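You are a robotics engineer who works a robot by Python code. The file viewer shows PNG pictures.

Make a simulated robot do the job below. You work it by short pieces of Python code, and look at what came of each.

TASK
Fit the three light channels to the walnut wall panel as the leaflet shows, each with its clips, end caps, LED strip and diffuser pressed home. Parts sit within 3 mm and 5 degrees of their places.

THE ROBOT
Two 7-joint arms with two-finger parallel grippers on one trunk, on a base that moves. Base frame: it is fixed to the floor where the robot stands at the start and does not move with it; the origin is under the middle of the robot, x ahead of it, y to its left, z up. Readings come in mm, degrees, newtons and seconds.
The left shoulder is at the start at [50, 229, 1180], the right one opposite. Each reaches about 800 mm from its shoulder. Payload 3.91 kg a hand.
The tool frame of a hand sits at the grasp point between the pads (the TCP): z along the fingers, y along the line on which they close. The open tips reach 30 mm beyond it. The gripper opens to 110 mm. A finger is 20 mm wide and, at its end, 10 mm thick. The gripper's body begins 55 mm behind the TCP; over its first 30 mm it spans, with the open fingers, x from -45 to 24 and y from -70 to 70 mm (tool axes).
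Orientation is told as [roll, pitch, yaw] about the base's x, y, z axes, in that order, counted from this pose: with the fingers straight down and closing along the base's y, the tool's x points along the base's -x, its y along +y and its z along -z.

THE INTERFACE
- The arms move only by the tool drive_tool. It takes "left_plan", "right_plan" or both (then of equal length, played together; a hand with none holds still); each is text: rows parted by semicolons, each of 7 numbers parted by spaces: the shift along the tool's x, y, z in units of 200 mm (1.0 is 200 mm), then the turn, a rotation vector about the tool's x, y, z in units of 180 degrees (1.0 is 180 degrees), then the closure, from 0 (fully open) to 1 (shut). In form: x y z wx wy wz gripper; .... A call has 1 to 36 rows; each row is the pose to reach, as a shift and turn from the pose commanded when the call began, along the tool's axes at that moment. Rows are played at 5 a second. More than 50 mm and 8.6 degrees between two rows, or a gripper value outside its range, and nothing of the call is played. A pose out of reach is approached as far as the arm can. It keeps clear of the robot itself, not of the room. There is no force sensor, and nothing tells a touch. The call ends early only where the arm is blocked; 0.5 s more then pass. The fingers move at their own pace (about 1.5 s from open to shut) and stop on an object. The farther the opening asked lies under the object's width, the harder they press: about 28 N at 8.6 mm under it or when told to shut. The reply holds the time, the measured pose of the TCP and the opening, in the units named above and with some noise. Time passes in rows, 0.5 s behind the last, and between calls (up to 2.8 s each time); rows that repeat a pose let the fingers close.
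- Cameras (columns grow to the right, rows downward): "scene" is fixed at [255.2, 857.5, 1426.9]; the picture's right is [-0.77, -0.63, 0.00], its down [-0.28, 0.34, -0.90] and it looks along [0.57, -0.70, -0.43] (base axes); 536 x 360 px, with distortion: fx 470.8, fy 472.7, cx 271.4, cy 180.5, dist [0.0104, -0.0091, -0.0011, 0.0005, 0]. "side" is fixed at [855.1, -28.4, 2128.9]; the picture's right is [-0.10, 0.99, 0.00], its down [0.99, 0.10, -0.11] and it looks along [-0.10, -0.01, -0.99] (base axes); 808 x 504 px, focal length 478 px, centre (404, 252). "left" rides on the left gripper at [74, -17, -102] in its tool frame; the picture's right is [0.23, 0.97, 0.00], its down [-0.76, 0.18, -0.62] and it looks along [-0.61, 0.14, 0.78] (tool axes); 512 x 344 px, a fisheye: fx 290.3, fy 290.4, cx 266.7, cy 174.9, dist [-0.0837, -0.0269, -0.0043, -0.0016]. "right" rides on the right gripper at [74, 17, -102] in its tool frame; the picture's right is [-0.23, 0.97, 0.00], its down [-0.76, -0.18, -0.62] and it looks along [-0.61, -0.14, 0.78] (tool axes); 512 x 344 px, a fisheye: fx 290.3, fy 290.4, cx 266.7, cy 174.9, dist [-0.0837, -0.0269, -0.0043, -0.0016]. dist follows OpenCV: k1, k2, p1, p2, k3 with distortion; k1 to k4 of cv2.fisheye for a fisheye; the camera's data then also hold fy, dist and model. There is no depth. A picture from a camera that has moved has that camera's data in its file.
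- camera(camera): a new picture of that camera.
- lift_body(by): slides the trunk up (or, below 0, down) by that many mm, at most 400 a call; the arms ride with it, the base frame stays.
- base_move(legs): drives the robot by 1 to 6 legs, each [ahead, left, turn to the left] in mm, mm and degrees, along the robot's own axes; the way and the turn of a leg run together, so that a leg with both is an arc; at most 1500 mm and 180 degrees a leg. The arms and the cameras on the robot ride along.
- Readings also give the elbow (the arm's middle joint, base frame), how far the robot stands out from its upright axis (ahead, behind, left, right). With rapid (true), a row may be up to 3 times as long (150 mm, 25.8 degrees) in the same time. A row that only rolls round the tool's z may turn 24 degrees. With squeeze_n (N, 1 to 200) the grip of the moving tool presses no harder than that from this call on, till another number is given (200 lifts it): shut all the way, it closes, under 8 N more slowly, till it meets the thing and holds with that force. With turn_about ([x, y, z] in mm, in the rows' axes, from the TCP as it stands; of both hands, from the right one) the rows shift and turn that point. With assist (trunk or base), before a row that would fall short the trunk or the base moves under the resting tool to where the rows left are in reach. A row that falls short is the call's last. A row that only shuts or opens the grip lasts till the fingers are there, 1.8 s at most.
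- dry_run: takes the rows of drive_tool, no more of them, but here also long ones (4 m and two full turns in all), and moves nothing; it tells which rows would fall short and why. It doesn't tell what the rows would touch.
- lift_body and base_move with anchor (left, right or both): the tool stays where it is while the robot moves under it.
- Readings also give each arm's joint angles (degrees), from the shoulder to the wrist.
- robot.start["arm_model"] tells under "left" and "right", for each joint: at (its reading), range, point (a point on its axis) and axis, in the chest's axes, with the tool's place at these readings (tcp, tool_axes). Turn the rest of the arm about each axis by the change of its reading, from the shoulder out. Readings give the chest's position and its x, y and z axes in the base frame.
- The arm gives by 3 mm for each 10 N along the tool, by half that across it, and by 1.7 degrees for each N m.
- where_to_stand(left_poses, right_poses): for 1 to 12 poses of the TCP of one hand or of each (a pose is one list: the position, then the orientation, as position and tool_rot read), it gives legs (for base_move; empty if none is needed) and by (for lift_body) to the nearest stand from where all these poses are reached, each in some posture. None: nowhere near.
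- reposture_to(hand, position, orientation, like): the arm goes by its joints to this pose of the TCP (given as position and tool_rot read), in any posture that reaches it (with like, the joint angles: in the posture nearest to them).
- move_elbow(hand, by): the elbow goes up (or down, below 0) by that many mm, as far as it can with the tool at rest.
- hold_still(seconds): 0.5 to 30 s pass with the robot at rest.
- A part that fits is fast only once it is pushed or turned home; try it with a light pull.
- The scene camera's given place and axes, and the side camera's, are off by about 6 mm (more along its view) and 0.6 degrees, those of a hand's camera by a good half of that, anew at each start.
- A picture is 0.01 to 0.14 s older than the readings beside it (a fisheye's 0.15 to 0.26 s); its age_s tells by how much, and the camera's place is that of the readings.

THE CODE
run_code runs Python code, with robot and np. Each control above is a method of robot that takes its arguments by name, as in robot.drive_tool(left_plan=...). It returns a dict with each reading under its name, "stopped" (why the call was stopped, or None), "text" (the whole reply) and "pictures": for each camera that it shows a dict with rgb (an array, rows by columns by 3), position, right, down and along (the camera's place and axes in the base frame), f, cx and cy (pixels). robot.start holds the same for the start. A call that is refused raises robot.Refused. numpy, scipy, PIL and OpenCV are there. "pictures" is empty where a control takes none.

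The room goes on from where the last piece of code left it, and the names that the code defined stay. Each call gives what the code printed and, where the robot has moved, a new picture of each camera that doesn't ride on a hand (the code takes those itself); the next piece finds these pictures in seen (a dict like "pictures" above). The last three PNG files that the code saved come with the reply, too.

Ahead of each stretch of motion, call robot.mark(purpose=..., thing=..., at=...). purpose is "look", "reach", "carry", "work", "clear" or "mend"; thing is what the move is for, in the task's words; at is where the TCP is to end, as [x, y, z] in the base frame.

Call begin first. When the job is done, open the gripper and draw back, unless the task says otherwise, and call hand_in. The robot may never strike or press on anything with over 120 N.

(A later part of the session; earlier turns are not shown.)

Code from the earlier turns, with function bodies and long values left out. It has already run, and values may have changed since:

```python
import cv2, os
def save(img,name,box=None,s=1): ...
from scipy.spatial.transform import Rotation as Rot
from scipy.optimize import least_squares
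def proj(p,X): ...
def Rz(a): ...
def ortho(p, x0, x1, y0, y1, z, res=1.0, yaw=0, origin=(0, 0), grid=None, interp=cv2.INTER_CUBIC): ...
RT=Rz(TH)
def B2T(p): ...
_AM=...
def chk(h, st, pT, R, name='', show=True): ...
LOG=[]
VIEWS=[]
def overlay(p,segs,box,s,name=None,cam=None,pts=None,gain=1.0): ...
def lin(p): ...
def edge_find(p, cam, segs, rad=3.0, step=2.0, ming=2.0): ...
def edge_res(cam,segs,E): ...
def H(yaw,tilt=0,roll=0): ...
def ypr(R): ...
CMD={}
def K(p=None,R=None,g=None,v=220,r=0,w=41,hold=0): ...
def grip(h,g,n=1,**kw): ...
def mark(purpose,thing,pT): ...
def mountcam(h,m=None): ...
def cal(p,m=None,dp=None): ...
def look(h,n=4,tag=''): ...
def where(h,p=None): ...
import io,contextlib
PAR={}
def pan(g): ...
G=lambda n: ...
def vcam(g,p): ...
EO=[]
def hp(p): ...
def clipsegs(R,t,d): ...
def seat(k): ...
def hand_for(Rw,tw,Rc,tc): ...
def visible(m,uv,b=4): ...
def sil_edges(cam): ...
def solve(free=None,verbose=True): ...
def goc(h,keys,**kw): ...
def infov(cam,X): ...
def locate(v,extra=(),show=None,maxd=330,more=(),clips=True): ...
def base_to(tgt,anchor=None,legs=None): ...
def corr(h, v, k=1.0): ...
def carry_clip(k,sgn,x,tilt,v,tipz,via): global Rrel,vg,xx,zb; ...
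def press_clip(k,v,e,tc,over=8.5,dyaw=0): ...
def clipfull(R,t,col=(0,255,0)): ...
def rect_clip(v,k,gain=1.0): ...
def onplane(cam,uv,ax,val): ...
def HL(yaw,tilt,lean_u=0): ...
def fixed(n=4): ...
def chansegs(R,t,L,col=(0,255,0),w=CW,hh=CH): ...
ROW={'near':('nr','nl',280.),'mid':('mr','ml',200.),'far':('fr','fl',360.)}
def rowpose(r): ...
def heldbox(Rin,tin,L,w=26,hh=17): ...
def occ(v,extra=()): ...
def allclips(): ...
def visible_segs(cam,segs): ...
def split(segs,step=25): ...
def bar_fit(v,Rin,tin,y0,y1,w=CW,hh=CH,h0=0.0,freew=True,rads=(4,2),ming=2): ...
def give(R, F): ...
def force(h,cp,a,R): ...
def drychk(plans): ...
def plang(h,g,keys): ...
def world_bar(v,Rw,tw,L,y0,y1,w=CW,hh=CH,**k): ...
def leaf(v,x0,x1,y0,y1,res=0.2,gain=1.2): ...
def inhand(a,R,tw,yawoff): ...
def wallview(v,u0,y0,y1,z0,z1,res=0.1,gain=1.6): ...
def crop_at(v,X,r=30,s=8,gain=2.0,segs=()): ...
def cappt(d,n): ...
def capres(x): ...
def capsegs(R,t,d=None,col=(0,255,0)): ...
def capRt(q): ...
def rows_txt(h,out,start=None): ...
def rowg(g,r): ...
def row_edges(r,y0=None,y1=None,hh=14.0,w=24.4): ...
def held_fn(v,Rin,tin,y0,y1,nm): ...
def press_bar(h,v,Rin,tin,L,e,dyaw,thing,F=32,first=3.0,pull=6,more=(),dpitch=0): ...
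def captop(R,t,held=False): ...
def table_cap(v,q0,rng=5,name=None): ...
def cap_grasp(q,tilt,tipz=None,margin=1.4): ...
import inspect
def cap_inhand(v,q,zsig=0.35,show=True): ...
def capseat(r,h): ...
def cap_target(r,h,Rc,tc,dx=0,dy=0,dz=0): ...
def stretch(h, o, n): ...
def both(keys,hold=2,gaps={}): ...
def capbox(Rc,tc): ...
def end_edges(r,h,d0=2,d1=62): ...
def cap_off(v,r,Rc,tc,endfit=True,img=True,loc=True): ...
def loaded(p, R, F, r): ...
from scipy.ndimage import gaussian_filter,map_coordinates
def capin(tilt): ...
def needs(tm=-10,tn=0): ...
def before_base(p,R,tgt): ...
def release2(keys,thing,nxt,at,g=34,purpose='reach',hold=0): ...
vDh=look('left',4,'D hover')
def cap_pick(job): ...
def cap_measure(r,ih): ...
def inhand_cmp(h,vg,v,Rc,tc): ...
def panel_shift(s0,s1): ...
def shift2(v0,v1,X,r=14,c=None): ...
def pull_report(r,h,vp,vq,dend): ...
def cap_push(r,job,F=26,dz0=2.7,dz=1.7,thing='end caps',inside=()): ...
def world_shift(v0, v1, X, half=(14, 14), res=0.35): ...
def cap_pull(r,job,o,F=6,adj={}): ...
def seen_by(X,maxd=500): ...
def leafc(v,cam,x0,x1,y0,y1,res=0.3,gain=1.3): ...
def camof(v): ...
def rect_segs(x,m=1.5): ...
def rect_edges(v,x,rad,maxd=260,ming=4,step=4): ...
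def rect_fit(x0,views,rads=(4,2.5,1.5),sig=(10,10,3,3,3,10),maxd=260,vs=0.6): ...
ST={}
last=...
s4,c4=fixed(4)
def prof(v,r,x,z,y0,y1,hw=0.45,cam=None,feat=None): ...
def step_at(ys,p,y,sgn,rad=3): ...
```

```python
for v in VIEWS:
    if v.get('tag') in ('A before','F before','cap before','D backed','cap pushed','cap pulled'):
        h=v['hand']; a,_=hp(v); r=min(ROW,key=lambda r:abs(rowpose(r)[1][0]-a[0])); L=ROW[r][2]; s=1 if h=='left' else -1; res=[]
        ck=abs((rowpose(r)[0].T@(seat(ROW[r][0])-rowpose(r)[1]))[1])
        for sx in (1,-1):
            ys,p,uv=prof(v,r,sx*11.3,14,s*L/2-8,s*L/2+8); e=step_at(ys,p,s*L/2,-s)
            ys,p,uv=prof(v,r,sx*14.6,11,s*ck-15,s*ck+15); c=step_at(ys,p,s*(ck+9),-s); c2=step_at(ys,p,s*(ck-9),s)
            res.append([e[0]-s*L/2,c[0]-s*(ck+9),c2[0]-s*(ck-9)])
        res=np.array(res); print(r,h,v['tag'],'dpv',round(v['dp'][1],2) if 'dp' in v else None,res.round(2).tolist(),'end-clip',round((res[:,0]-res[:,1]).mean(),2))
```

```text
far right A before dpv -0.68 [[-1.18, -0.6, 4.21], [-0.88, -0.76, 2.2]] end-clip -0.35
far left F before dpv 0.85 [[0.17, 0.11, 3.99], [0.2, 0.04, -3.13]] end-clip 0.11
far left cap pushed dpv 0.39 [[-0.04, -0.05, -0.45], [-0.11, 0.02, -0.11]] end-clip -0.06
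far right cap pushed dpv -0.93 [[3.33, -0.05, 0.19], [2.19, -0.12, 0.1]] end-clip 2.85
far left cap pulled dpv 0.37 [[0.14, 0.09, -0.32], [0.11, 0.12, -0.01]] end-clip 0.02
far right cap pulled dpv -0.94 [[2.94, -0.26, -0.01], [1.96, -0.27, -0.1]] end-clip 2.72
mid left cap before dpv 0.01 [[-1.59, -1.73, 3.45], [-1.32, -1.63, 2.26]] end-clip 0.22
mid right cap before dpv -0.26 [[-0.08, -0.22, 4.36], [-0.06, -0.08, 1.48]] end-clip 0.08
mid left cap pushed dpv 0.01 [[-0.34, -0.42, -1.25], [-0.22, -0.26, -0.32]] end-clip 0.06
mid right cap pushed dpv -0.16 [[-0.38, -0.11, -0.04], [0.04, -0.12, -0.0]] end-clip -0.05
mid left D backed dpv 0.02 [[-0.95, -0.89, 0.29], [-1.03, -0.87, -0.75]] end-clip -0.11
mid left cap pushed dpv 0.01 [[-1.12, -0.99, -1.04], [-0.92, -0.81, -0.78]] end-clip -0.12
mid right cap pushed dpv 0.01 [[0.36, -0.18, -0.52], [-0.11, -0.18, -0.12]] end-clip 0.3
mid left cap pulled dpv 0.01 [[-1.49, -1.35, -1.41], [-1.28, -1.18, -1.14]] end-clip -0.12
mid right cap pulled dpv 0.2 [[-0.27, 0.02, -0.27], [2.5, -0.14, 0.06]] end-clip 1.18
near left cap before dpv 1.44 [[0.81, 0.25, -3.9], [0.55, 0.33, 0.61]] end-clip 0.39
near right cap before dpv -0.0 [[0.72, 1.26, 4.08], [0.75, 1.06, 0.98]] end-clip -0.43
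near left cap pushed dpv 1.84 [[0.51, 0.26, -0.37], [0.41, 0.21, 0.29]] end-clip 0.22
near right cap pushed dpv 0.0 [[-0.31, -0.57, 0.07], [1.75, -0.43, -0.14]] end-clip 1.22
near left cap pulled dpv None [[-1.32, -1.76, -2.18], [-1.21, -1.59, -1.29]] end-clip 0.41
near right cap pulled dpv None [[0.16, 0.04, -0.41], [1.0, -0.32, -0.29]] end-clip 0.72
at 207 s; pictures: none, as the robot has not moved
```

```python
def pad_blob(v,cam,R,t,x,y,res=0.15):
    # centre of a copper pad, found in the strip's plane round (x,y)
    xs=np.arange(-2.0,2.01,res); ys=np.arange(-5.5,5.51,res); img=lin(v).astype(float); img=img[:,:,1]+img[:,:,2]
    for it in range(3):
        XX,YY=np.meshgrid(xs+x,ys+y,indexing='ij'); uv=proj(cam,np.stack([XX.ravel(),YY.ravel(),0*XX.ravel()],1)@R.T+t)
        if uv.min()<1 or uv[:,0].max()>510 or uv[:,1].max()>342: return None
        A=map_coordinates(img,[uv[:,1],uv[:,0]],order=1).reshape(XX.shape); k=8
        bg=A[:,:k].mean(1,keepdims=True)*np.linspace(1,0,len(ys))+A[:,-k:].mean(1,keepdims=True)*np.linspace(0,1,len(ys)); D=np.maximum(bg-A,0)
        if D.max()<0.15*bg.mean(): return None
        w=np.maximum(D-0.3*D.max(),0); x=(w*XX).sum()/w.sum(); y=(w*YY).sum()/w.sum()
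    return x,y
NP={'mid':4,'near':6,'far':8}
for r,idx in (('far',(3,2,65,60,20,15)),('near',(65,60,67,70)),('mid',(20,19,3,2,27))):
    x=ST[r]; R=Rz(np.radians(x[2])); t=x[[0,1,3]]; L=ROW[r][2]-14
    for i in idx:
        v=VIEWS[i]; cam=camof(v); m=occ(v); out=[]
        for y in np.linspace(-L/2+5,L/2-5,NP[r]+1):
            X=t+R@[0,y,0]
            if np.linalg.norm(X-cam['position'])<230 and infov(cam,X)[0] and visible(m,proj(cam,X))[0]:
                b=[pad_blob(v,cam,R,t,sx*6.5,y) if abs(y)<L/2-6 else None for sx in (1,-1)]
                if all(b): out.append((round(y,1),round((b[0][1]+b[1][1])/2-y,2),round(b[0][0]-b[1][0],2)))
        print(r,i,[tuple(float(a) for a in o) for o in out])
ims=[]
for i,r,y0,y1 in ((3,'far',-180,-60),(65,'far',60,180),(20,'mid',-100,20),(67,'near',-140,-20)):
    x=ST[r]; v=VIEWS[i]; ims.append(ortho(dict(camof(v),flt=v['flt']),-14,14,y0,y1,x[3],0.085,yaw=np.radians(x[2]),origin=x[:2],grid=10))
w=min(i.shape[1] for i in ims); save(np.vstack([i[:,:w] for i in ims]),'a.png')
```

```text
far 3 [(-126.0, -0.85, 13.35), (-84.0, -0.37, 13.28), (-42.0, 0.07, 13.36)]
far 2 [(-126.0, -0.7, 13.29), (-84.0, -0.01, 13.25), (-42.0, 0.66, 13.41)]
far 65 [(126.0, 1.13, 13.3)]
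far 60 [(126.0, 0.78, 13.24)]
far 20 [(-126.0, -2.86, 13.09)]
far 15 [(-126.0, -0.9, 13.33), (-84.0, -0.64, 13.45)]
near 65 []
near 60 []
near 67 [(-85.3, -1.49, 13.2), (-42.7, -1.14, 13.3)]
near 70 [(-85.3, -0.97, 13.31), (-42.7, -0.45, 13.24), (0.0, -0.09, 13.21)]
mid 20 [(-44.0, -0.51, 13.22)]
mid 19 [(-44.0, 0.2, 13.17)]
mid 3 [(-44.0, 0.08, 13.33)]
mid 2 []
mid 27 [(44.0, 0.63, 13.09)]
at 207 s; pictures: a.png
```

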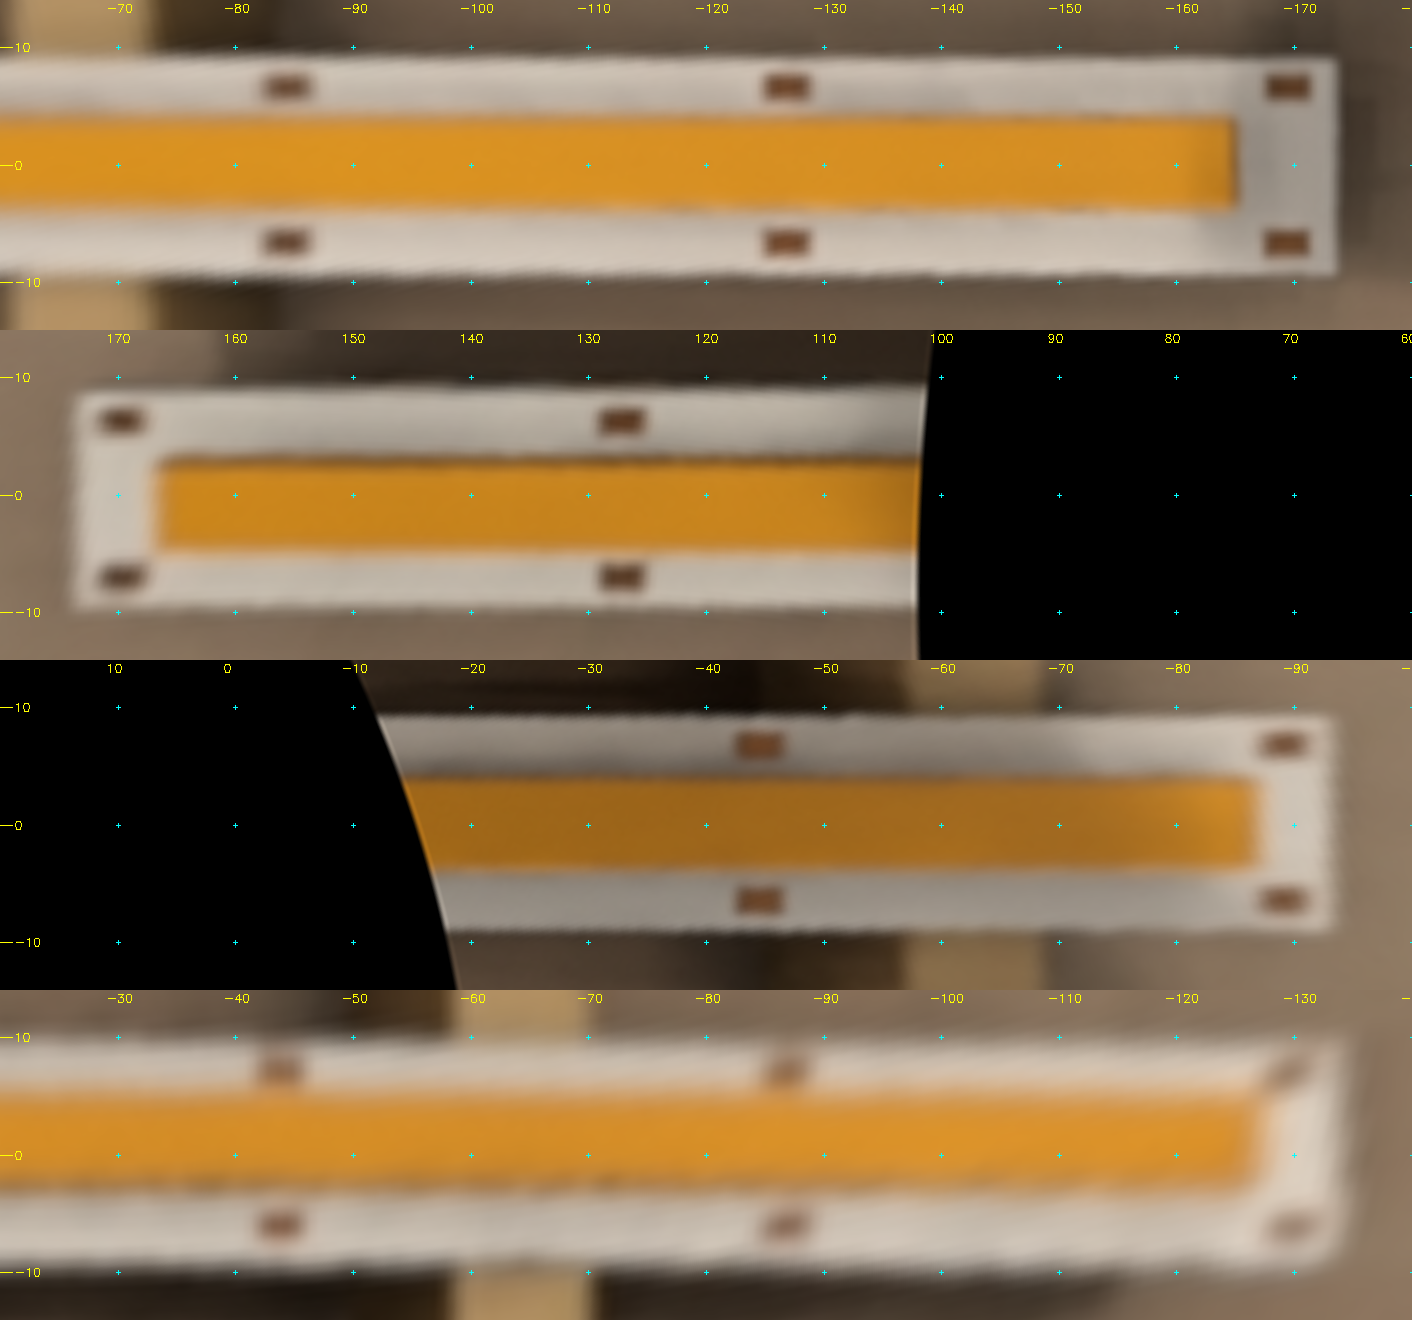

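```python
x=rect_fit([922.5,-405.5,-0.35,857,12,118],[VIEWS[i] for i in (67,70,72,46,65,60,15)],rads=(3,2,1.5),sig=(5,1,1,5,1,1))
x=rect_fit([1079,-406.5,-0.35,857,12,118],[VIEWS[i] for i in (20,19,15,14,27,26,3,2)],rads=(3,2,1.5),sig=(5,1,1,5,1,1))
SW=18.4; SL={r:ROW[r][2]-13 for r in ROW}; SZ=865.5
C4=(372,-195,16); st=(*C4,1184)
for r in ('mid','near','far'):
    R=H(-90.35,0); p=np.array([ST[r][0],ST[r][1],892.]); chk('right',st,p,RT@R,'strip '+r); chk('right',st,p+[0,0,45],RT@R,'  hover'); chk('right',st,rowpose(r)[1]+[0,0,46],RT@R,'  place')
chk('right',st,np.array([840,-597,885.]),RT@H(180,0),'short dif')
for nm,p in (('med',[600,73,885.]),('med hover',[600,73,925.]),('long',[887,169,885.]),('near',rowpose('near')[1]+[0,0,44]),('near up',rowpose('near')[1]+[0,0,80]),('far',rowpose('far')[1]+[0,0,44])): chk('left',st,np.array(p),RT@H(89.4,0),nm)
save(ortho(dict(cal(s4),flt=s4['flt']),560,960,-640,400,864,0.7,grid=50),'a.png')
```

```text
u,v,yaw,z,W,L [ 922.49 -405.63   -0.31  854.42   11.69  118.06] +- [1.53 1.92 0.29 2.76 0.28 1.98] [(27, 0, 5, 0.12), (36, 0, 5, 0.11), (36, 0, 5, 0.11), (0, 0, 0, 0), (0, 0, 0, 0), (0, 0, 0, 0), (0, 0, 0, 0)]
u,v,yaw,z,W,L [1080.34 -405.74   -0.49  855.32   11.86  117.83] +- [0.32 0.98 0.19 0.55 0.12 1.66] [(52, 0, 9, 0.2), (33, 0, 7, 0.2), (5, 0, 1, 0.26), (2, 0, 0, 0.04), (45, 5, 0, 0.2), (32, 4, 0, 0.21), (17, 0, 0, 0.23), (8, 0, 0, 0.19)]
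strip mid d=579 psi -140 135 49 q@ 90 [ 78.  38. -86.  45. -94.  81. -67.] elbowT [ 773. -501. 1132.]
  hover d=573 psi -140 135 49 q@ 90 [ 83.  40. -88.  48. -92.  85. -66.] elbowT [ 773. -510. 1155.]
  place d=287 psi 60 140 18 q@ 90 [  73.   69.  -86.  131. -103.   85.  -11.] elbowT [ 679. -640. 1147.]
strip near d=477 psi -140 125 26 q@ 90 [ 73.  58. -83.  85. -99.  81. -46.] elbowT [ 721. -595. 1132.]
  hover d=469 psi -140 140 22 q@ 90 [ 80.  59. -86.  87. -95.  85. -46.] elbowT [ 721. -599. 1155.]
  place d=275 psi 65 140 16 q@ 90 [  82.   40.  -98.  134. -104.   85.   21.] elbowT [ 771. -511. 1147.]
strip far d=528 psi -140 130 46 q@ 90 [ 76.  49. -85.  68. -96.  81. -55.] elbowT [ 747. -557. 1132.]
  hover d=522 psi -140 130 40 q@ 90 [ 82.  51. -87.  70. -94.  85. -54.] elbowT [ 747. -563. 1155.]
  place d=383 psi 60 130 15 q@ 90 [ 81.  48. -92. 110. -99.  84. -11.] elbowT [ 754. -550. 1148.]
short dif d=421 psi -160 175 49 q@ 90 [ -26.   79.   15.  100. -102.   81.   23.] elbowT [ 561. -697. 1128.]
med d=269 psi 55 120 14 q@ 90 [  72.   58.  -96.  135. -113.   82.  -27.] elbowT [ 451.  329. 1125.]
med hover d=255 psi 65 130 15 q@ 90 [  78.   59.  -94.  138. -105.   85.  -27.] elbowT [ 451.  332. 1146.]
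long d=557 psi -35 140 29 q@ 90 [ 79.  26. -90.  56. -95.  80. -75.] elbowT [ 597.  228. 1128.]
near d=426 psi 55 135 17 q@ 90 [ 84.  -6. -98.  99. -97.  84.  -1.] elbowT [ 664.   72. 1147.]
near up d=422 psi 60 140 17 q@ 90 [ 87.  -6. -94. 100. -94.  87.  -0.] elbowT [ 665.   74. 1166.]
far d=568 NONE
at 207 s; pictures: a.png
```

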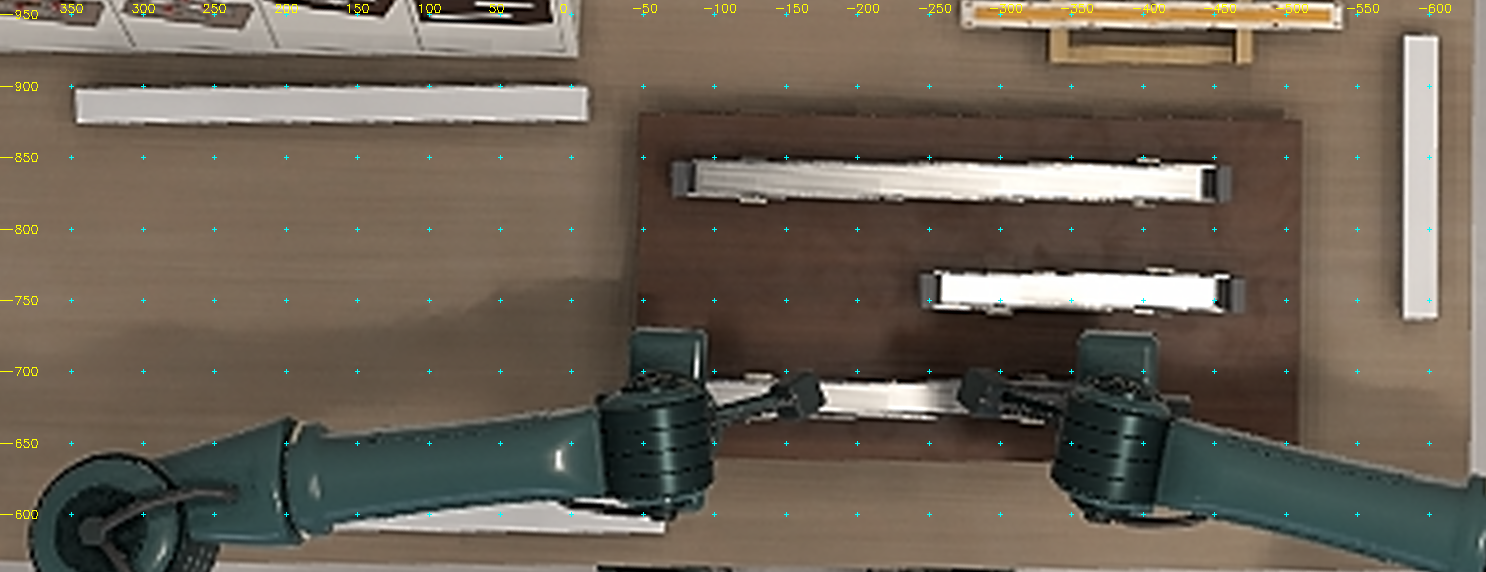

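```python
R=H(-90.35,0); RL=H(89.4,0)
need=[('right',np.array([1053.4,-406,892.]),R),('right',np.array([1053.4,-406,935.]),R),('right',rowpose('near')[1]+[-17,0,30],R),('right',rowpose('near')[1]+[0,0,80],R),('right',rowpose('mid')[1]+[0,0,80],R),('right',np.array([840,-597,885.]),H(180,0)),
 ('left',np.array([600,73,885.]),RL),('left',np.array([600,73,940.]),RL),('left',np.array([887,169,885.]),RL),('left',rowpose('near')[1]+[0,0,44],RL),('left',rowpose('far')[1]+[0,0,44],RL),('left',rowpose('far')[1]+[0,0,75],RL)]
res=[]
for u in (365,375,385):
    for v_ in (-260,-240,-220,-200):
        for ph in (6,9,12,15,18):
            sc=[]
            for h,p,Rr in need:
                d,rs=chk(h,(u,v_,ph,1183),p,RT@Rr,show=False); rs=[r for r in rs if 45<=r[0]<=125]
                m=max([r[3][[0,1,2,4,5,6]].min() for r in rs] or [-99]); sc.append(min(m,(597-d)/1.5,(d-232)/1.5))
            res.append((round(min(sc),1),u,v_,ph,int(np.argmin(sc))))
print(sorted(res,reverse=True)[:14]); print(_AM['left']['rng'])
```

```text
[(np.float64(13.5), 385, -260, 15, 7), (np.float64(11.7), 385, -260, 18, 10), (np.float64(10.5), 375, -240, 15, 0), (np.float64(10.5), 375, -260, 18, 10), (np.float64(9.3), 375, -260, 15, 0), (np.float64(8.8), 385, -240, 15, 7), (np.float64(8.1), 385, -240, 18, 10), (np.float64(7.3), 375, -220, 15, 10), (np.float64(6.8), 375, -240, 18, 10), (np.float64(6.2), 385, -260, 12, 7), (np.float64(5.3), 365, -240, 18, 10), (np.float64(5.2), 365, -260, 18, 8), (np.float64(5.0), 385, -220, 15, 7), (np.float64(4.7), 365, -220, 15, 0)]
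[[ -66.  170.]
 [ -23.  147.]
 [-147.  147.]
 [   2.  144.]
 [-164.  164.]
 [-115.  115.]
 [-172.  172.]]
at 207 s; pictures: none, as the robot has not moved
```

```python
C4=(378,-245,16)
hS=np.array([1053.4,-406.2,938.]); RS=H(-90.35,0); hM=np.array([601,72.5,932.]); RM=H(90,0)
pr,Rr=before_base(hS,RS,C4); pl_,Rl=before_base(hM,RM,C4); print(pr,pl_)
c0=CMD['right'][0]; l0=CMD['left'][0]
kr=[K(c0+[2,-4,44],None,g=34,r=20,v=160),K([850,-467,954],H(-102,3),g=32,r=40,v=220),K(pr,Rr,g=30,v=200)]
kl=[K(l0+[0,4,42],None,g=42,r=20,v=140),K(pl_,Rl,g=44,v=140)]
release2({'right':kr,'left':kl},'end caps','LED strip',pr)
mark('reach','LED strip',hS)
r=base_to(C4)
vS=look('right',4,'short strip hover'); vMh=look('left',4,'medium diffuser hover'); where('right',vS); where('left',vMh)
save(np.hstack([overlay(v,[],(0,0,512,344),1.7) for v in (vMh,vS)]),'a.png')
```

```text
[ 932.79 -512.65  938.  ] [631.91  73.25 932.  ]
{'right': 10, 'left': 10}
legs [[38.1, -81.8, 16.2]] -> baseT [ 376.8 -242.    15.9] t 211.7 None
right at [1053.53 -402.53  938.48] [-90.     0.14  -0.01] | minus cmd [-0.16 -0.03 -0.28] [ 0.01 -0.01  0.01] gap 30.9 q [  90.   36. -104.   51.  -81.   80.  -59.] elbow [ 789. -534. 1181.] chest z 1183.6 t 211.7
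left at [598.98  74.53 932.51] [90.44  0.14  0.03] | minus cmd [ 0.23  0.08 -0.15] [ 0.01 -0.01  0.01] gap 42.7 q [  75.   70.  -89.  138. -103.   85.  -38.] elbow [ 399.  297. 1152.] chest z 1183.6 t 211.7
at 212 s; pictures: scene, side, a.png
```

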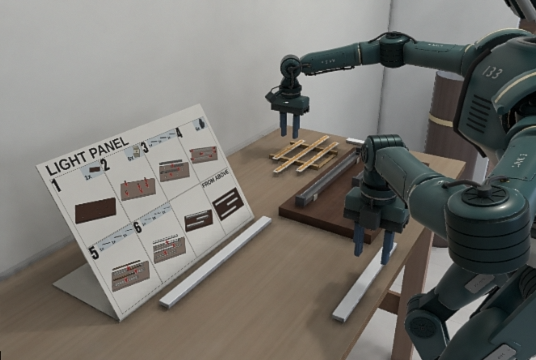

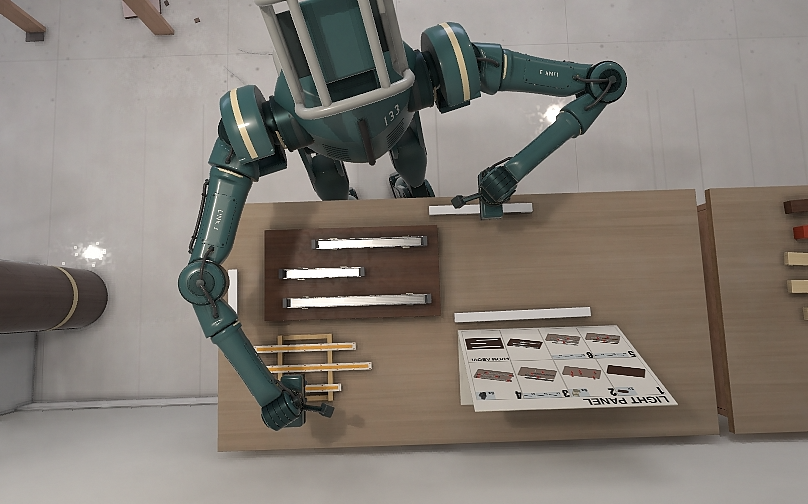

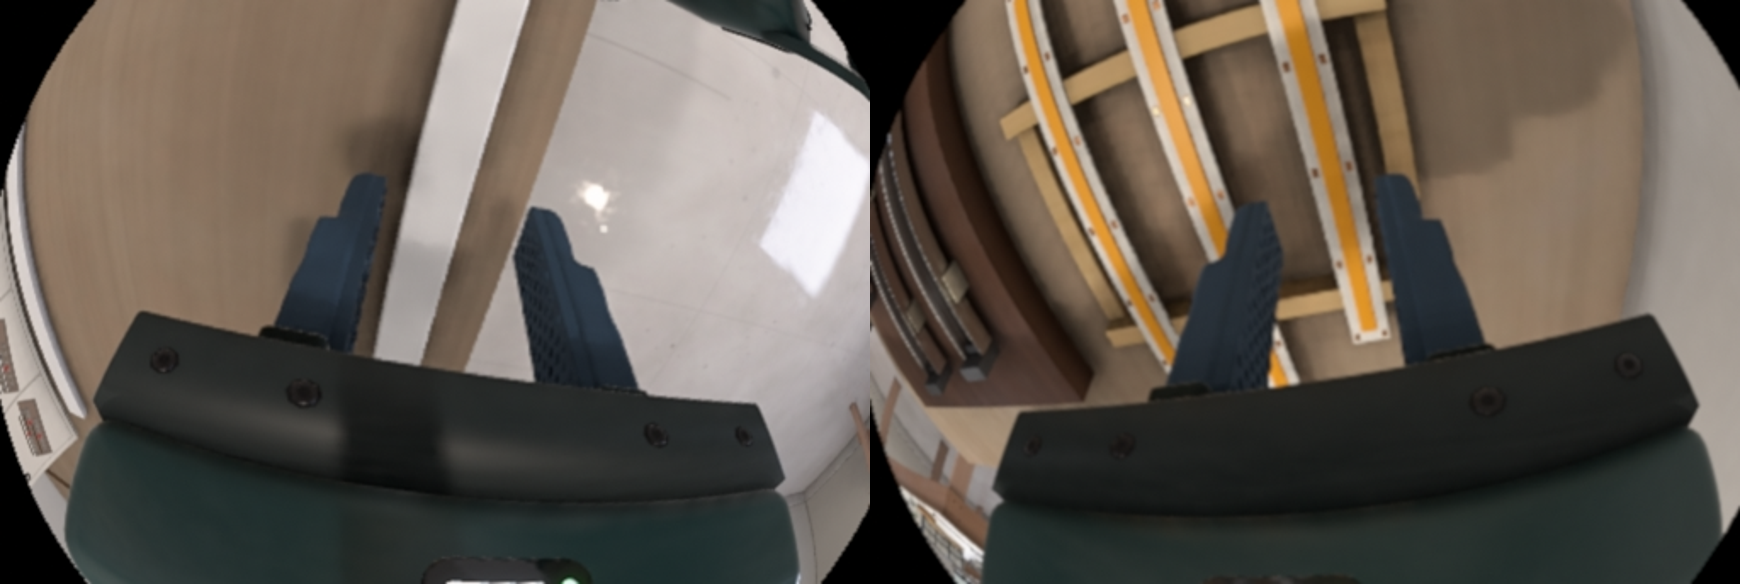

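```python
PADX=6.62
def strip_pads(r): L=SL[r]; return np.linspace(-L/2+4,L/2-4,NP[r]+1)
def strip_segs(R,t,r,col=(0,255,0)):
    L=SL[r]; P=lambda a,b:R@np.array([a,b,0])+t
    s=[(P(sx*SW/2,-min(L/2,170)),P(sx*SW/2,min(L/2,90)),col) for sx in (1,-1)]+[(P(-SW/2,-L/2),P(SW/2,-L/2),col)]
    for y in strip_pads(r):
        if -175<y<90:
            for sx in (1,-1): s+=[(P(sx*PADX-.8,y),P(sx*PADX+.8,y),(255,0,0)),(P(sx*PADX,y-.8),P(sx*PADX,y+.8),(255,0,0))]
    return s
def strip_fit(v,r,Rin,tin,sig=(3,4,2,0.3,0.5,2),edges=True,mask=None,quiet=False,maxd=270):
    # pose of the strip's top face in the tool frame; x: shift (3), turn about strip x,y,z (deg)
    cam=mountcam(v['hand']); m=occ(v) if mask is None else mask; L=SL[r]
    ps=lambda x:(Rin@Rot.from_rotvec(np.radians(x[3:])).as_matrix(),tin+Rin@x[:3]); x=np.zeros(6)
    sg=lambda x:[(ps(x)[1]+ps(x)[0]@[sx*SW/2,-min(L/2-2,120),0],ps(x)[1]+ps(x)[0]@[sx*SW/2,min(L/2-2,85),0]) for sx in (1,-1)]
    for rad in (5,2,1.5):
        R,t=ps(x); E=[]; pts=[]
        if edges:
            s=sg(x); E=[e for e in edge_find(v,cam,s,rad,4,4) if visible(m,e[2])[0] and infov(cam,s[e[0]][0]+e[1]*(s[e[0]][1]-s[e[0]][0]))[0]]
        if rad<5 or not edges:
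            for y in strip_pads(r):
                for sx in (1,-1):
                    X=t+R@[sx*PADX,y,0]; box=np.array([t+R@[sx*PADX+a,y+b,0] for a in (-.7,.7) for b in (-4,4)])
                    if np.linalg.norm(X-cam['position'])<maxd and infov(cam,X)[0] and abs(y)<L/2-5 and visible(m,proj(cam,box)).all():
                        b=pad_blob(v,cam,R,t,sx*PADX,y)
                        if b and abs(b[0]-sx*PADX)<2: pts.append((np.array([sx*PADX,y,0]),proj(cam,t+R@[b[0],b[1],0])[0]))
        def res(x):
            R,t=ps(x); return np.r_[edge_res(cam,sg(x),E)/1.0,np.ravel([(proj(cam,t+R@p)[0]-uv)/0.2 for p,uv in pts]),x/np.array(sig)]
        s=least_squares(res,x,loss='soft_l1',f_scale=1.5); x=s.x
    R,t=ps(x); sd=np.sqrt(np.diag(np.linalg.inv(s.jac.T@s.jac)))
    if not quiet: print('strip fit',x.round(2),'+-',sd.round(2),'edges',[(sum(e[0]==i for e in E),round(float(np.mean([a for a,e in zip(edge_res(cam,sg(x),E),E) if e[0]==i] or [0])),2)) for i in (0,1)],'pads',[(int(p[1]),np.round(proj(cam,t+R@p)[0]-uv,1).tolist()) for p,uv in pts])
    return R,t
def tight(v):
    # fingers and body only, without the wide margin
    return cv2.erode(occ(v),np.ones((9,9),np.uint8))
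def strip_img(v,r,R,t,gain=1.2): return overlay(v,strip_segs(R,t,r),(190,0,370,230),4,cam=mountcam(v['hand']),gain=gain)
a,R=hp(vS); Rw=Rz(np.radians(ST['mid'][2])); tw=np.array([ST['mid'][0],ST['mid'][1],SZ])
Ri,ti=strip_fit(vS,'mid',R.T@Rw,R.T@(tw-a),sig=(3,4,2,0.15,0.15,2),mask=tight(vS)); print('world',a+R@ti,np.degrees(Rot.from_matrix(R@Ri).as_rotvec()))
for r in ('far','near'):
    R2,t2=strip_fit(vS,r,R.T@Rz(np.radians(ST[r][2])),R.T@(np.array([ST[r][0],ST[r][1],SZ])-a),sig=(3,4,2,0.15,0.15,2)); print('world',a+R@t2,np.degrees(Rot.from_matrix(R@R2).as_rotvec()))
save(strip_img(vS,'mid',Ri,ti),'a.png')
```

```text
strip fit [ 0.93 -0.71 -0.57  0.03  0.01  0.02] +- [0.05 0.14 0.33 0.14 0.15 0.06] edges [(50, -0.16), (51, 0.16)] pads [(-44, [-0.0, 0.0]), (-44, [-0.0, 0.0]), (0, [-0.1, 0.1]), (0, [0.1, -0.0]), (44, [0.0, -0.1]), (44, [0.0, -0.1])]
world [1054.37 -407.12  864.93] [ 0.03  0.01 -0.33]
strip fit [ 0.52 -1.25 -0.37  0.    0.01 -0.02] +- [0.2  0.14 0.44 0.15 0.15 0.13] edges [(24, -0.17), (29, 0.08)] pads [(0, [0.0, 0.0]), (84, [0.0, -0.1])]
world [1002.2  -406.73  865.13] [ 0.    0.01 -0.31]
strip fit [ 0.66 -1.02 -0.56 -0.01  0.08  0.08] +- [0.18 0.1  0.26 0.14 0.16 0.11] edges [(37, -0.52), (43, 0.12)] pads [(-43, [0.0, 0.1]), (-43, [0.2, -0.1]), (0, [0.1, -0.1]), (0, [-0.0, -0.1]), (43, [0.1, 0.1]), (43, [0.2, 0.0]), (86, [-0.0, -0.1]), (86, [-0.0, -0.1])]
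world [ 949.75 -406.55  864.94] [-0.01  0.08 -0.33]
at 212 s; pictures: a.png
```

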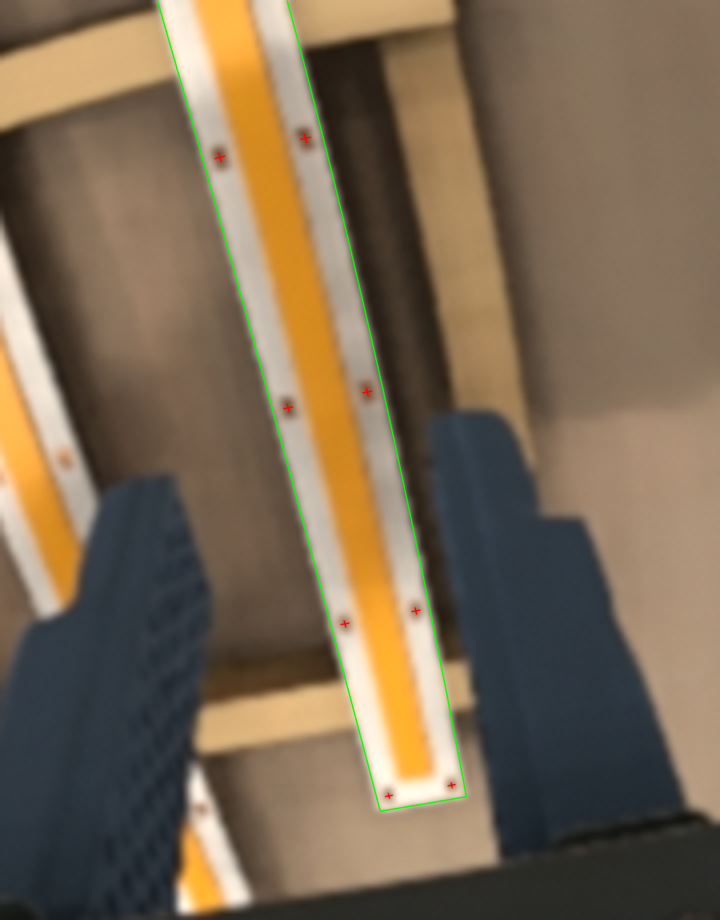

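```python
def strip_pick(r,v,Ri,ti,below=3.4):
    h='right'; a,R=hp(v); cp,cR=corr(h,v); tw=a+R@ti; yaw=np.degrees(Rot.from_matrix(R@Ri).as_rotvec())[2]
    Rg=H(-90+yaw,0); g=tw+[0,0,30-below]; mark('reach','LED strip',g)
    goc(h,[K(cp(g+[0,0,18]),cR(Rg),g=27,v=90,r=8),K(cp(g),None,g=25,v=50)])
    grip(h,12.5,2); vg=look(h,4,r+' strip gripped'); where(h,vg)
    Rw=Rz(np.radians(yaw)); R2,t2=strip_fit(vg,r,Rg.T@Rw,Rg.T@(tw-g),sig=(1,2,1.5,0.5,1,0.5),mask=tight(vg)); print('in hand',t2)
    save(strip_img(vg,r,R2,t2),'a.png'); return vg,R2,t2
vg,Ri2,ti2=strip_pick('mid',vS,Ri,ti)
```

```text
right at [1054.55 -406.57  890.47] [-90.43   0.03  -0.01] | minus cmd [ 0.03  0.52 -1.35] [-0.02  0.   -0.08] gap 17.2 q [  85.   34. -104.   47.  -81.   75.  -61.] elbow [ 791. -529. 1156.] chest z 1183.6 t 213.6
strip fit [-0.5  -0.51  0.92  0.37  0.93  0.06] +- [0.08 0.22 0.47 0.33 1.23 0.08] edges [(20, -0.15), (38, 0.05)] pads [(-44, [0.0, 0.0]), (44, [-0.0, 0.4]), (44, [0.0, -0.8])]
in hand [-0.51 -0.5  25.68]
at 214 s; pictures: scene, side, a.png
```

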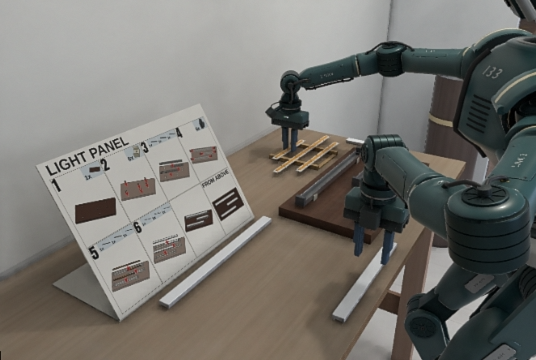

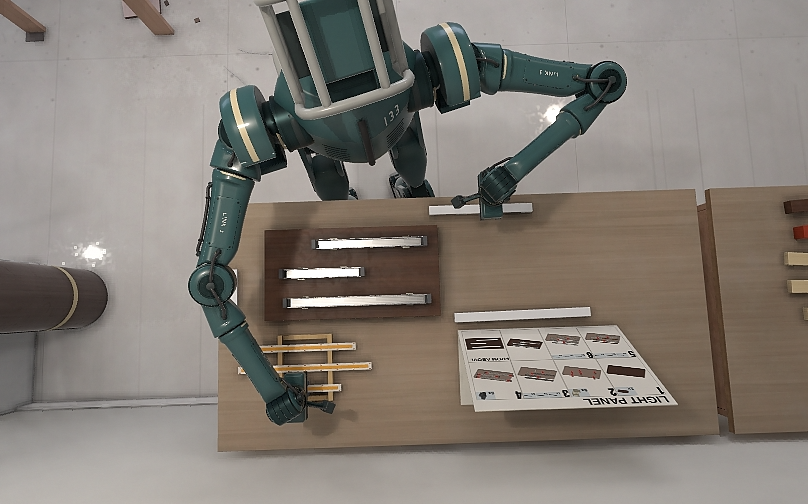

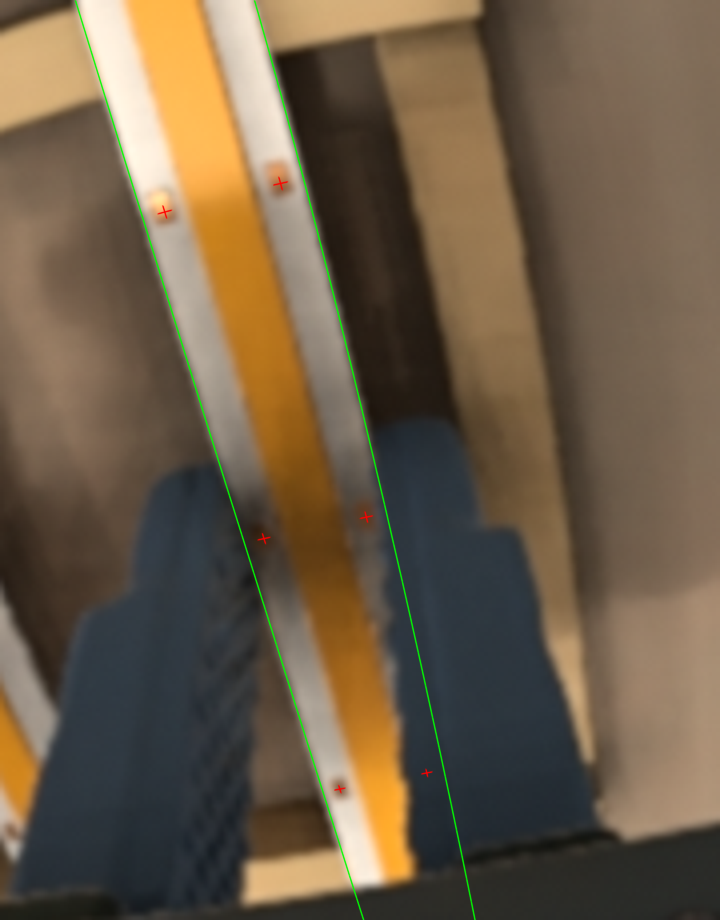

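```python
def stripbox(Ri,ti,r): return [([-10.5,-SL[r]/2,-3],[10.5,SL[r]/2,2.5],Ri,ti)]
def locv(v,extra=(),rows=('near','mid','far'),maxd=260,show=True):
    # refine the view along the rows by the ends of the clips' lips
    m=occ(v,extra); found=[]
    for it in range(2):
        EO[:]=[o for o in EO if not(o[0] is v and getattr(o[1],'lip',0))]; cam=vcam(G,v); found=[]
        for r in rows:
            R,t=rowpose(r)
            for k in ROW[r][:2]:
                yc=(R.T@(seat(k)-t))[1]
                for sx in (1,-1):
                    P=lambda y:t+R@[sx*14.6,y,11]; pts=np.array([P(yc+d) for d in (-12,-9,0,9,12)]); uv=proj(cam,pts)
                    if not(infov(cam,pts).all() and visible(m,uv).all() and uv.min()>2 and np.linalg.norm(pts[2]-cam['position'])<maxd): continue
                    d=R.T@(cam['position']-pts[2])
                    if -sx*d[0]/d[2]>0.45: continue   # hidden behind the channel's wall
                    ys,p,_=prof(v,r,sx*14.6,11,yc-14,yc+14,cam=cam); c1=step_at(ys,p,yc+9,-1); c2=step_at(ys,p,yc-9,1)
                    if min(c1[1],c2[1])<6 or abs(c1[0]-c2[0]-18.1)>0.9: continue
                    y=(c1[0]+c2[0])/2; q=proj(cam,P(y))[0]; n=proj(cam,P(y+1))[0]-q; s=np.linalg.norm(n); n/=s
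                    fn=lambda g,X=P(yc),R=R:[(X-R[:,0],X+R[:,0])]; fn.lip=1; EO.append((v,fn,[(0,0.5,q,n,10)],max(0.2*s,0.25))); found.append((k,sx,round(y-yc,2),round(c1[0]-c2[0],1)))
        if it==0:
            with contextlib.redirect_stdout(io.StringIO()) as f: solve(free=[v['dpn']])
    if show: print('  lips',f.getvalue().split('\n')[0],[(k,s,float(a),float(b)) for k,s,a,b in found])
    return hp(v)
def row_all(skip=None):
    return [row_edges(r) for r in ROW]
def strip_state(r,v,Ri,ti,sig=(0.7,1.5,1.2,0.5,1,0.5),name='a.png',held=True):
    Ri,ti=strip_fit(v,r,Ri,ti,sig=sig,mask=tight(v)); hb=stripbox(Ri,ti,r) if held else ()
    locate(v,hb,clips=False,more=row_all(),show='b.png',maxd=260); a,R=locv(v,hb); Rw,tw=rowpose(r)
    e=Rw.T@(a+R@ti-tw); ang=np.degrees(Rot.from_matrix(Rw.T@R@Ri).as_rotvec()); print('strip top in row frame',e.round(2),'angles',ang.round(2),'| in hand',ti.round(2),'tips z',round((a+30*R[:,2]-tw)[2],2))
    cam=vcam(G,v); L=ROW[r][2]; y1=min(L/2,(Rw.T@(cam['position']-tw))[1]+10); P=lambda *p:tw+Rw@np.array(p,float)
    segs=strip_segs(R@Ri,a+R@ti,r)+[(P(sx*12.2,-min(L/2,120),14),P(sx*12.2,y1,14),(0,255,255)) for sx in (1,-1)]
    save(np.hstack([overlay(v,s,(190,0,370,230),4,cam=cam,gain=1.2) for s in (segs,[])]),name); return Ri,ti,e,ang
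def strip_carry(r,Ri,ti):
    Rw,tw=rowpose(r); p,R=hand_for(Rw,tw,Ri,ti); R=H(ypr(R)[0],0); p=tw-R@ti; p[2]=tw[2]+14+30+4; c0=CMD['right'][0]; d=p-c0; d[2]=0; d/=np.linalg.norm(d)
    mark('carry','LED strip',p)
    goc('right',[K(c0+[0,0,22],None,v=80,r=10),K([*(c0+30*d)[:2],950],None,v=160,r=22),K([*(p-8*d)[:2],950],R,v=200,r=16),K(p,R,v=70,hold=2)])
    v=look('right',6,r+' strip over'); where('right',v); return v
Ri2=H(-90,0).T; ti2=np.array([-0.4,-0.3,25.8])
vo=strip_carry('mid',Ri2,ti2); Ri3,ti3,e,ang=strip_state('mid',vo,Ri2,ti2)
```

```text
right at [ 757.23 -352.11  927.78] [-90.43   0.05   0.01] | minus cmd [-0.83 -1.13  0.71] [-0.05 -0.    0.16] gap 17.2 q [  96.   58. -111.  131.  -98.   76.   -0.] elbow [ 737. -643. 1194.] chest z 1179.6 t 216.5
strip fit [-0.13  0.7   1.09  0.41  0.35  0.02] +- [0.08 0.16 0.44 0.32 0.95 0.09] edges [(21, -0.1), (37, 0.25)] pads [(-44, [-0.2, 0.1]), (44, [-0.1, 0.0]), (44, [0.0, -0.0])]
dp63 [ 0.03 -0.   -0.63 -0.02 -0.01 -0.03] +- [0.1  0.6  0.13 0.06 0.05 0.05]
  pts [] edges [(19, 0.32, 0.1), (20, -0.24, 0.11), (30, 0.17, 0.37), (9, 0.17, 0.14), (34, -0.21, 0.16)]
  lips dp63 [ 0.04 -0.19 -0.64 -0.02 -0.   -0.02] +- [0.1  0.16 0.12 0.06 0.05 0.05] [('nr', 1, 0.06, 17.9), ('fr', -1, -0.04, 18.2)]
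strip top in row frame [-0.91 -0.66 23.36] angles [0.34 0.34 0.16] | in hand [ 0.3  -0.43 24.71] tips z 18.08
at 217 s; pictures: scene, side, b.png, a.png
```

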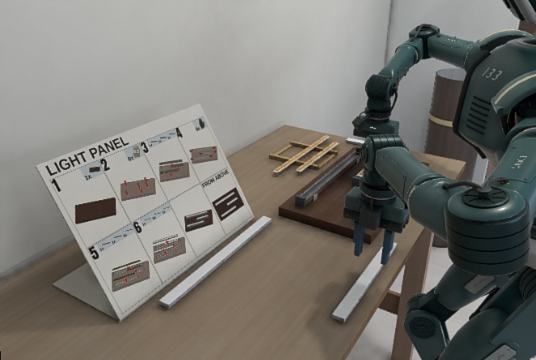

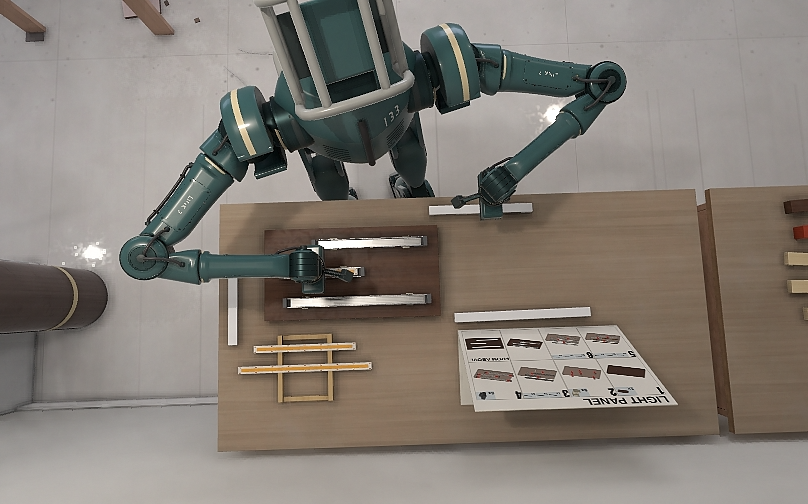

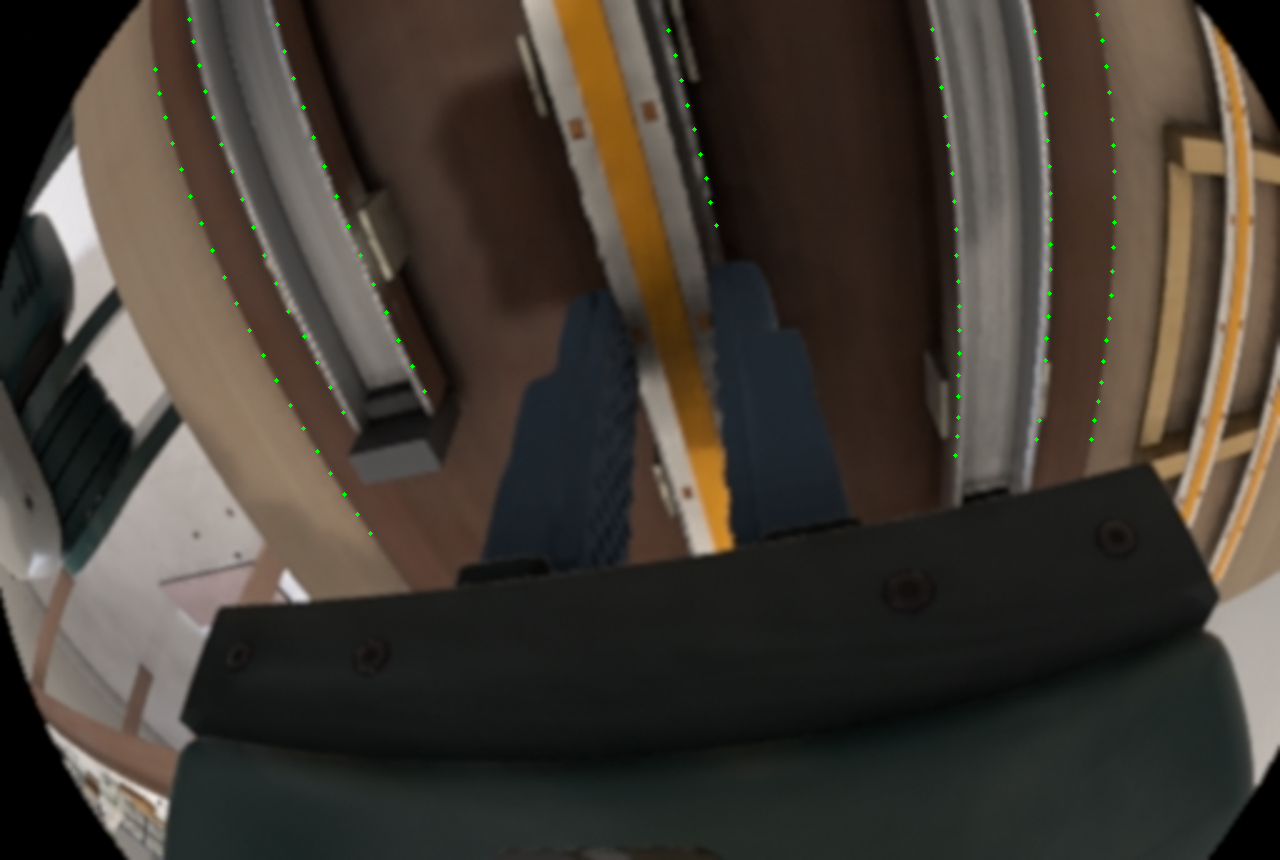

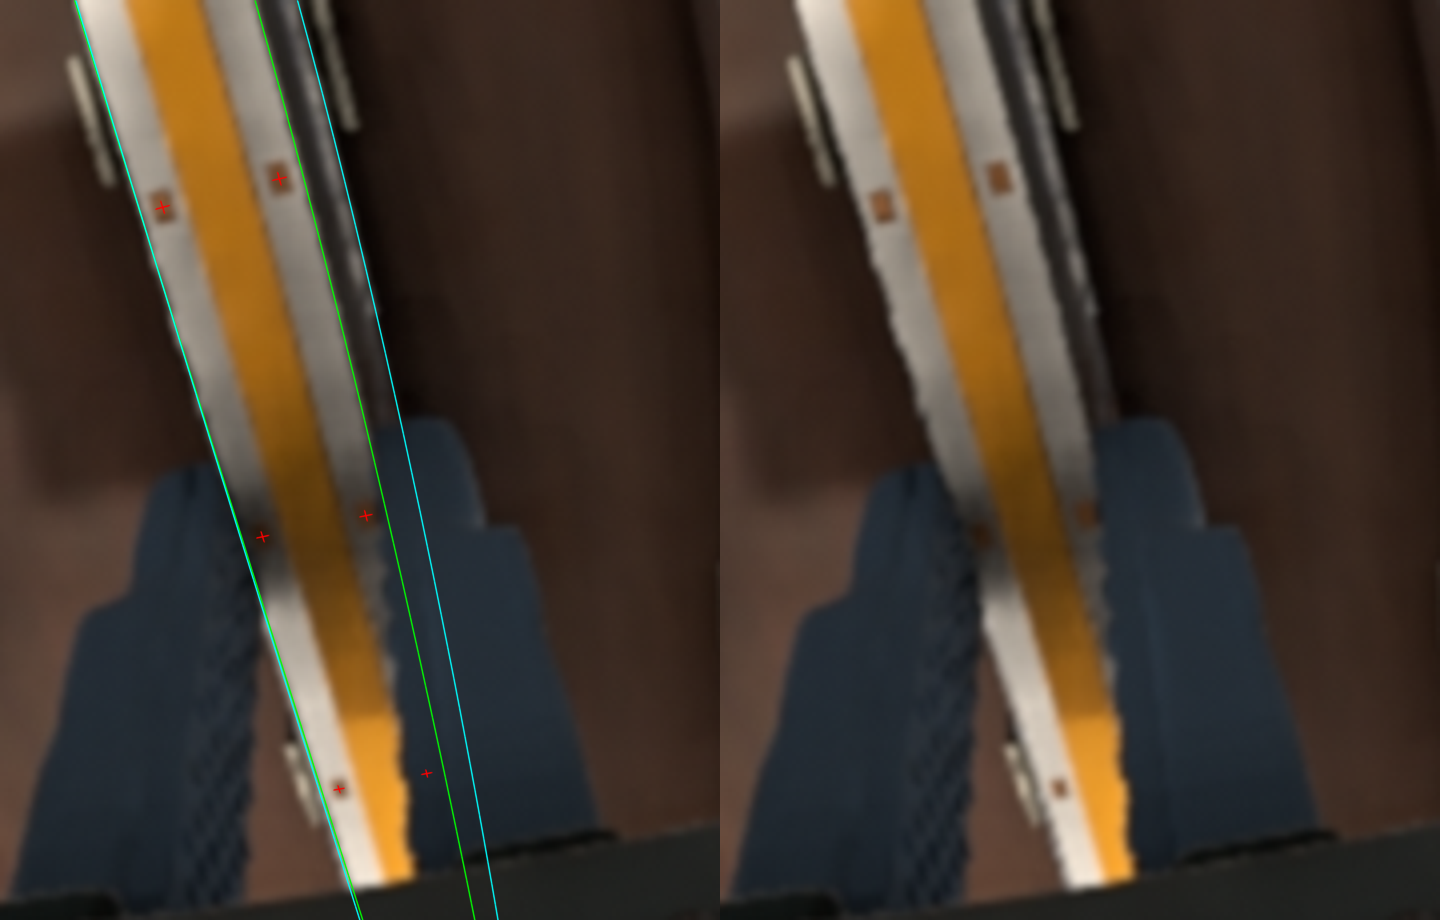

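```python
nomask=np.zeros((344,512),np.uint8)
def pads_direct(v,r,Ri,ti):
    cam=mountcam(v['hand']); out=[]
    for y in strip_pads(r):
        if -50<y<90:
            for sx in (1,-1):
                if y<-1 and sx>0: continue
                b=pad_blob(v,cam,Ri,ti,sx*PADX,y)
                if b: out.append((round(y),sx,round(float(b[0]-sx*PADX),2),round(float(b[1]-y),2)))
    return out
def lips_direct(v,r):
    R,t=rowpose(r); out=[]; cam=vcam(G,v)
    for k in ROW[r][:2]:
        yc=(R.T@(seat(k)-t))[1]
        for sx in (1,-1):
            for se in (1,-1):
                X=t+R@[sx*14.6,yc+se*9,11]; uv=proj(cam,X)[0]
                if infov(cam,X)[0] and uv[1]>5 and visible(tight(v),uv)[0]:
                    ys,p,_=prof(v,r,sx*14.6,11,yc+se*9-5,yc+se*9+5,cam=cam); c=step_at(ys,p,yc+se*9,-se,2.5); out.append((k,sx,se,round(float(c[0]-yc-se*9),2),round(float(c[1]))))
    return out
print(pads_direct(vo,'mid',Ri3,ti3)); print(lips_direct(vo,'mid'))
for pit in (0.05,0.2):
    Ri4,ti4=strip_fit(vo,'mid',Ri2,ti2,sig=(0.7,1.5,1.5,pit,0.5,0.5),mask=tight(vo),edges=False); print(ti4,pads_direct(vo,'mid',Ri4,ti4))
    a,R=hp(vo); Rw,tw=rowpose('mid'); print(Rw.T@(a+R@ti4-tw),np.degrees(Rot.from_matrix(Rw.T@R@Ri4).as_rotvec()))
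```

```text
[(-45, -1, 0.14, 0.04), (0, 1, 0.37, 0.26), (0, -1, -0.12, 0.2), (45, 1, 0.04, -0.0), (45, -1, -0.01, -0.0)]
[('mr', -1, 1, 0.53, 33), ('mr', -1, -1, 0.32, 14), ('ml', 1, -1, -0.29, 35), ('ml', -1, 1, -0.04, 25), ('ml', -1, -1, 0.01, 17)]
strip fit [-0.13  0.52  0.57  0.    0.03  0.14] +- [0.08 0.1  0.26 0.05 0.49 0.09] edges [(0, 0.0), (0, 0.0)] pads [(-44, [-0.0, 0.0]), (44, [-0.2, 0.0]), (44, [0.2, -0.0])]
[ 0.12 -0.43 25.23] [(-45, -1, 0.01, 0.02), (0, 1, 0.33, 0.16), (0, -1, -0.22, 0.09), (45, 1, 0.07, -0.01), (45, -1, -0.08, 0.0)]
[-0.91 -0.84 22.85] [-0.07  0.03  0.28]
strip fit [-0.13  0.54  0.63  0.05  0.03  0.13] +- [0.08 0.13 0.34 0.19 0.49 0.09] edges [(0, 0.0), (0, 0.0)] pads [(-44, [-0.0, 0.0]), (44, [-0.1, 0.0]), (44, [0.2, -0.0])]
[ 0.14 -0.43 25.17] [(-45, -1, 0.01, 0.02), (0, 1, 0.33, 0.17), (0, -1, -0.22, 0.1), (45, 1, 0.06, -0.01), (45, -1, -0.07, 0.0)]
[-0.9  -0.82 22.91] [-0.02  0.02  0.27]
at 217 s; pictures: none, as the robot has not moved
```

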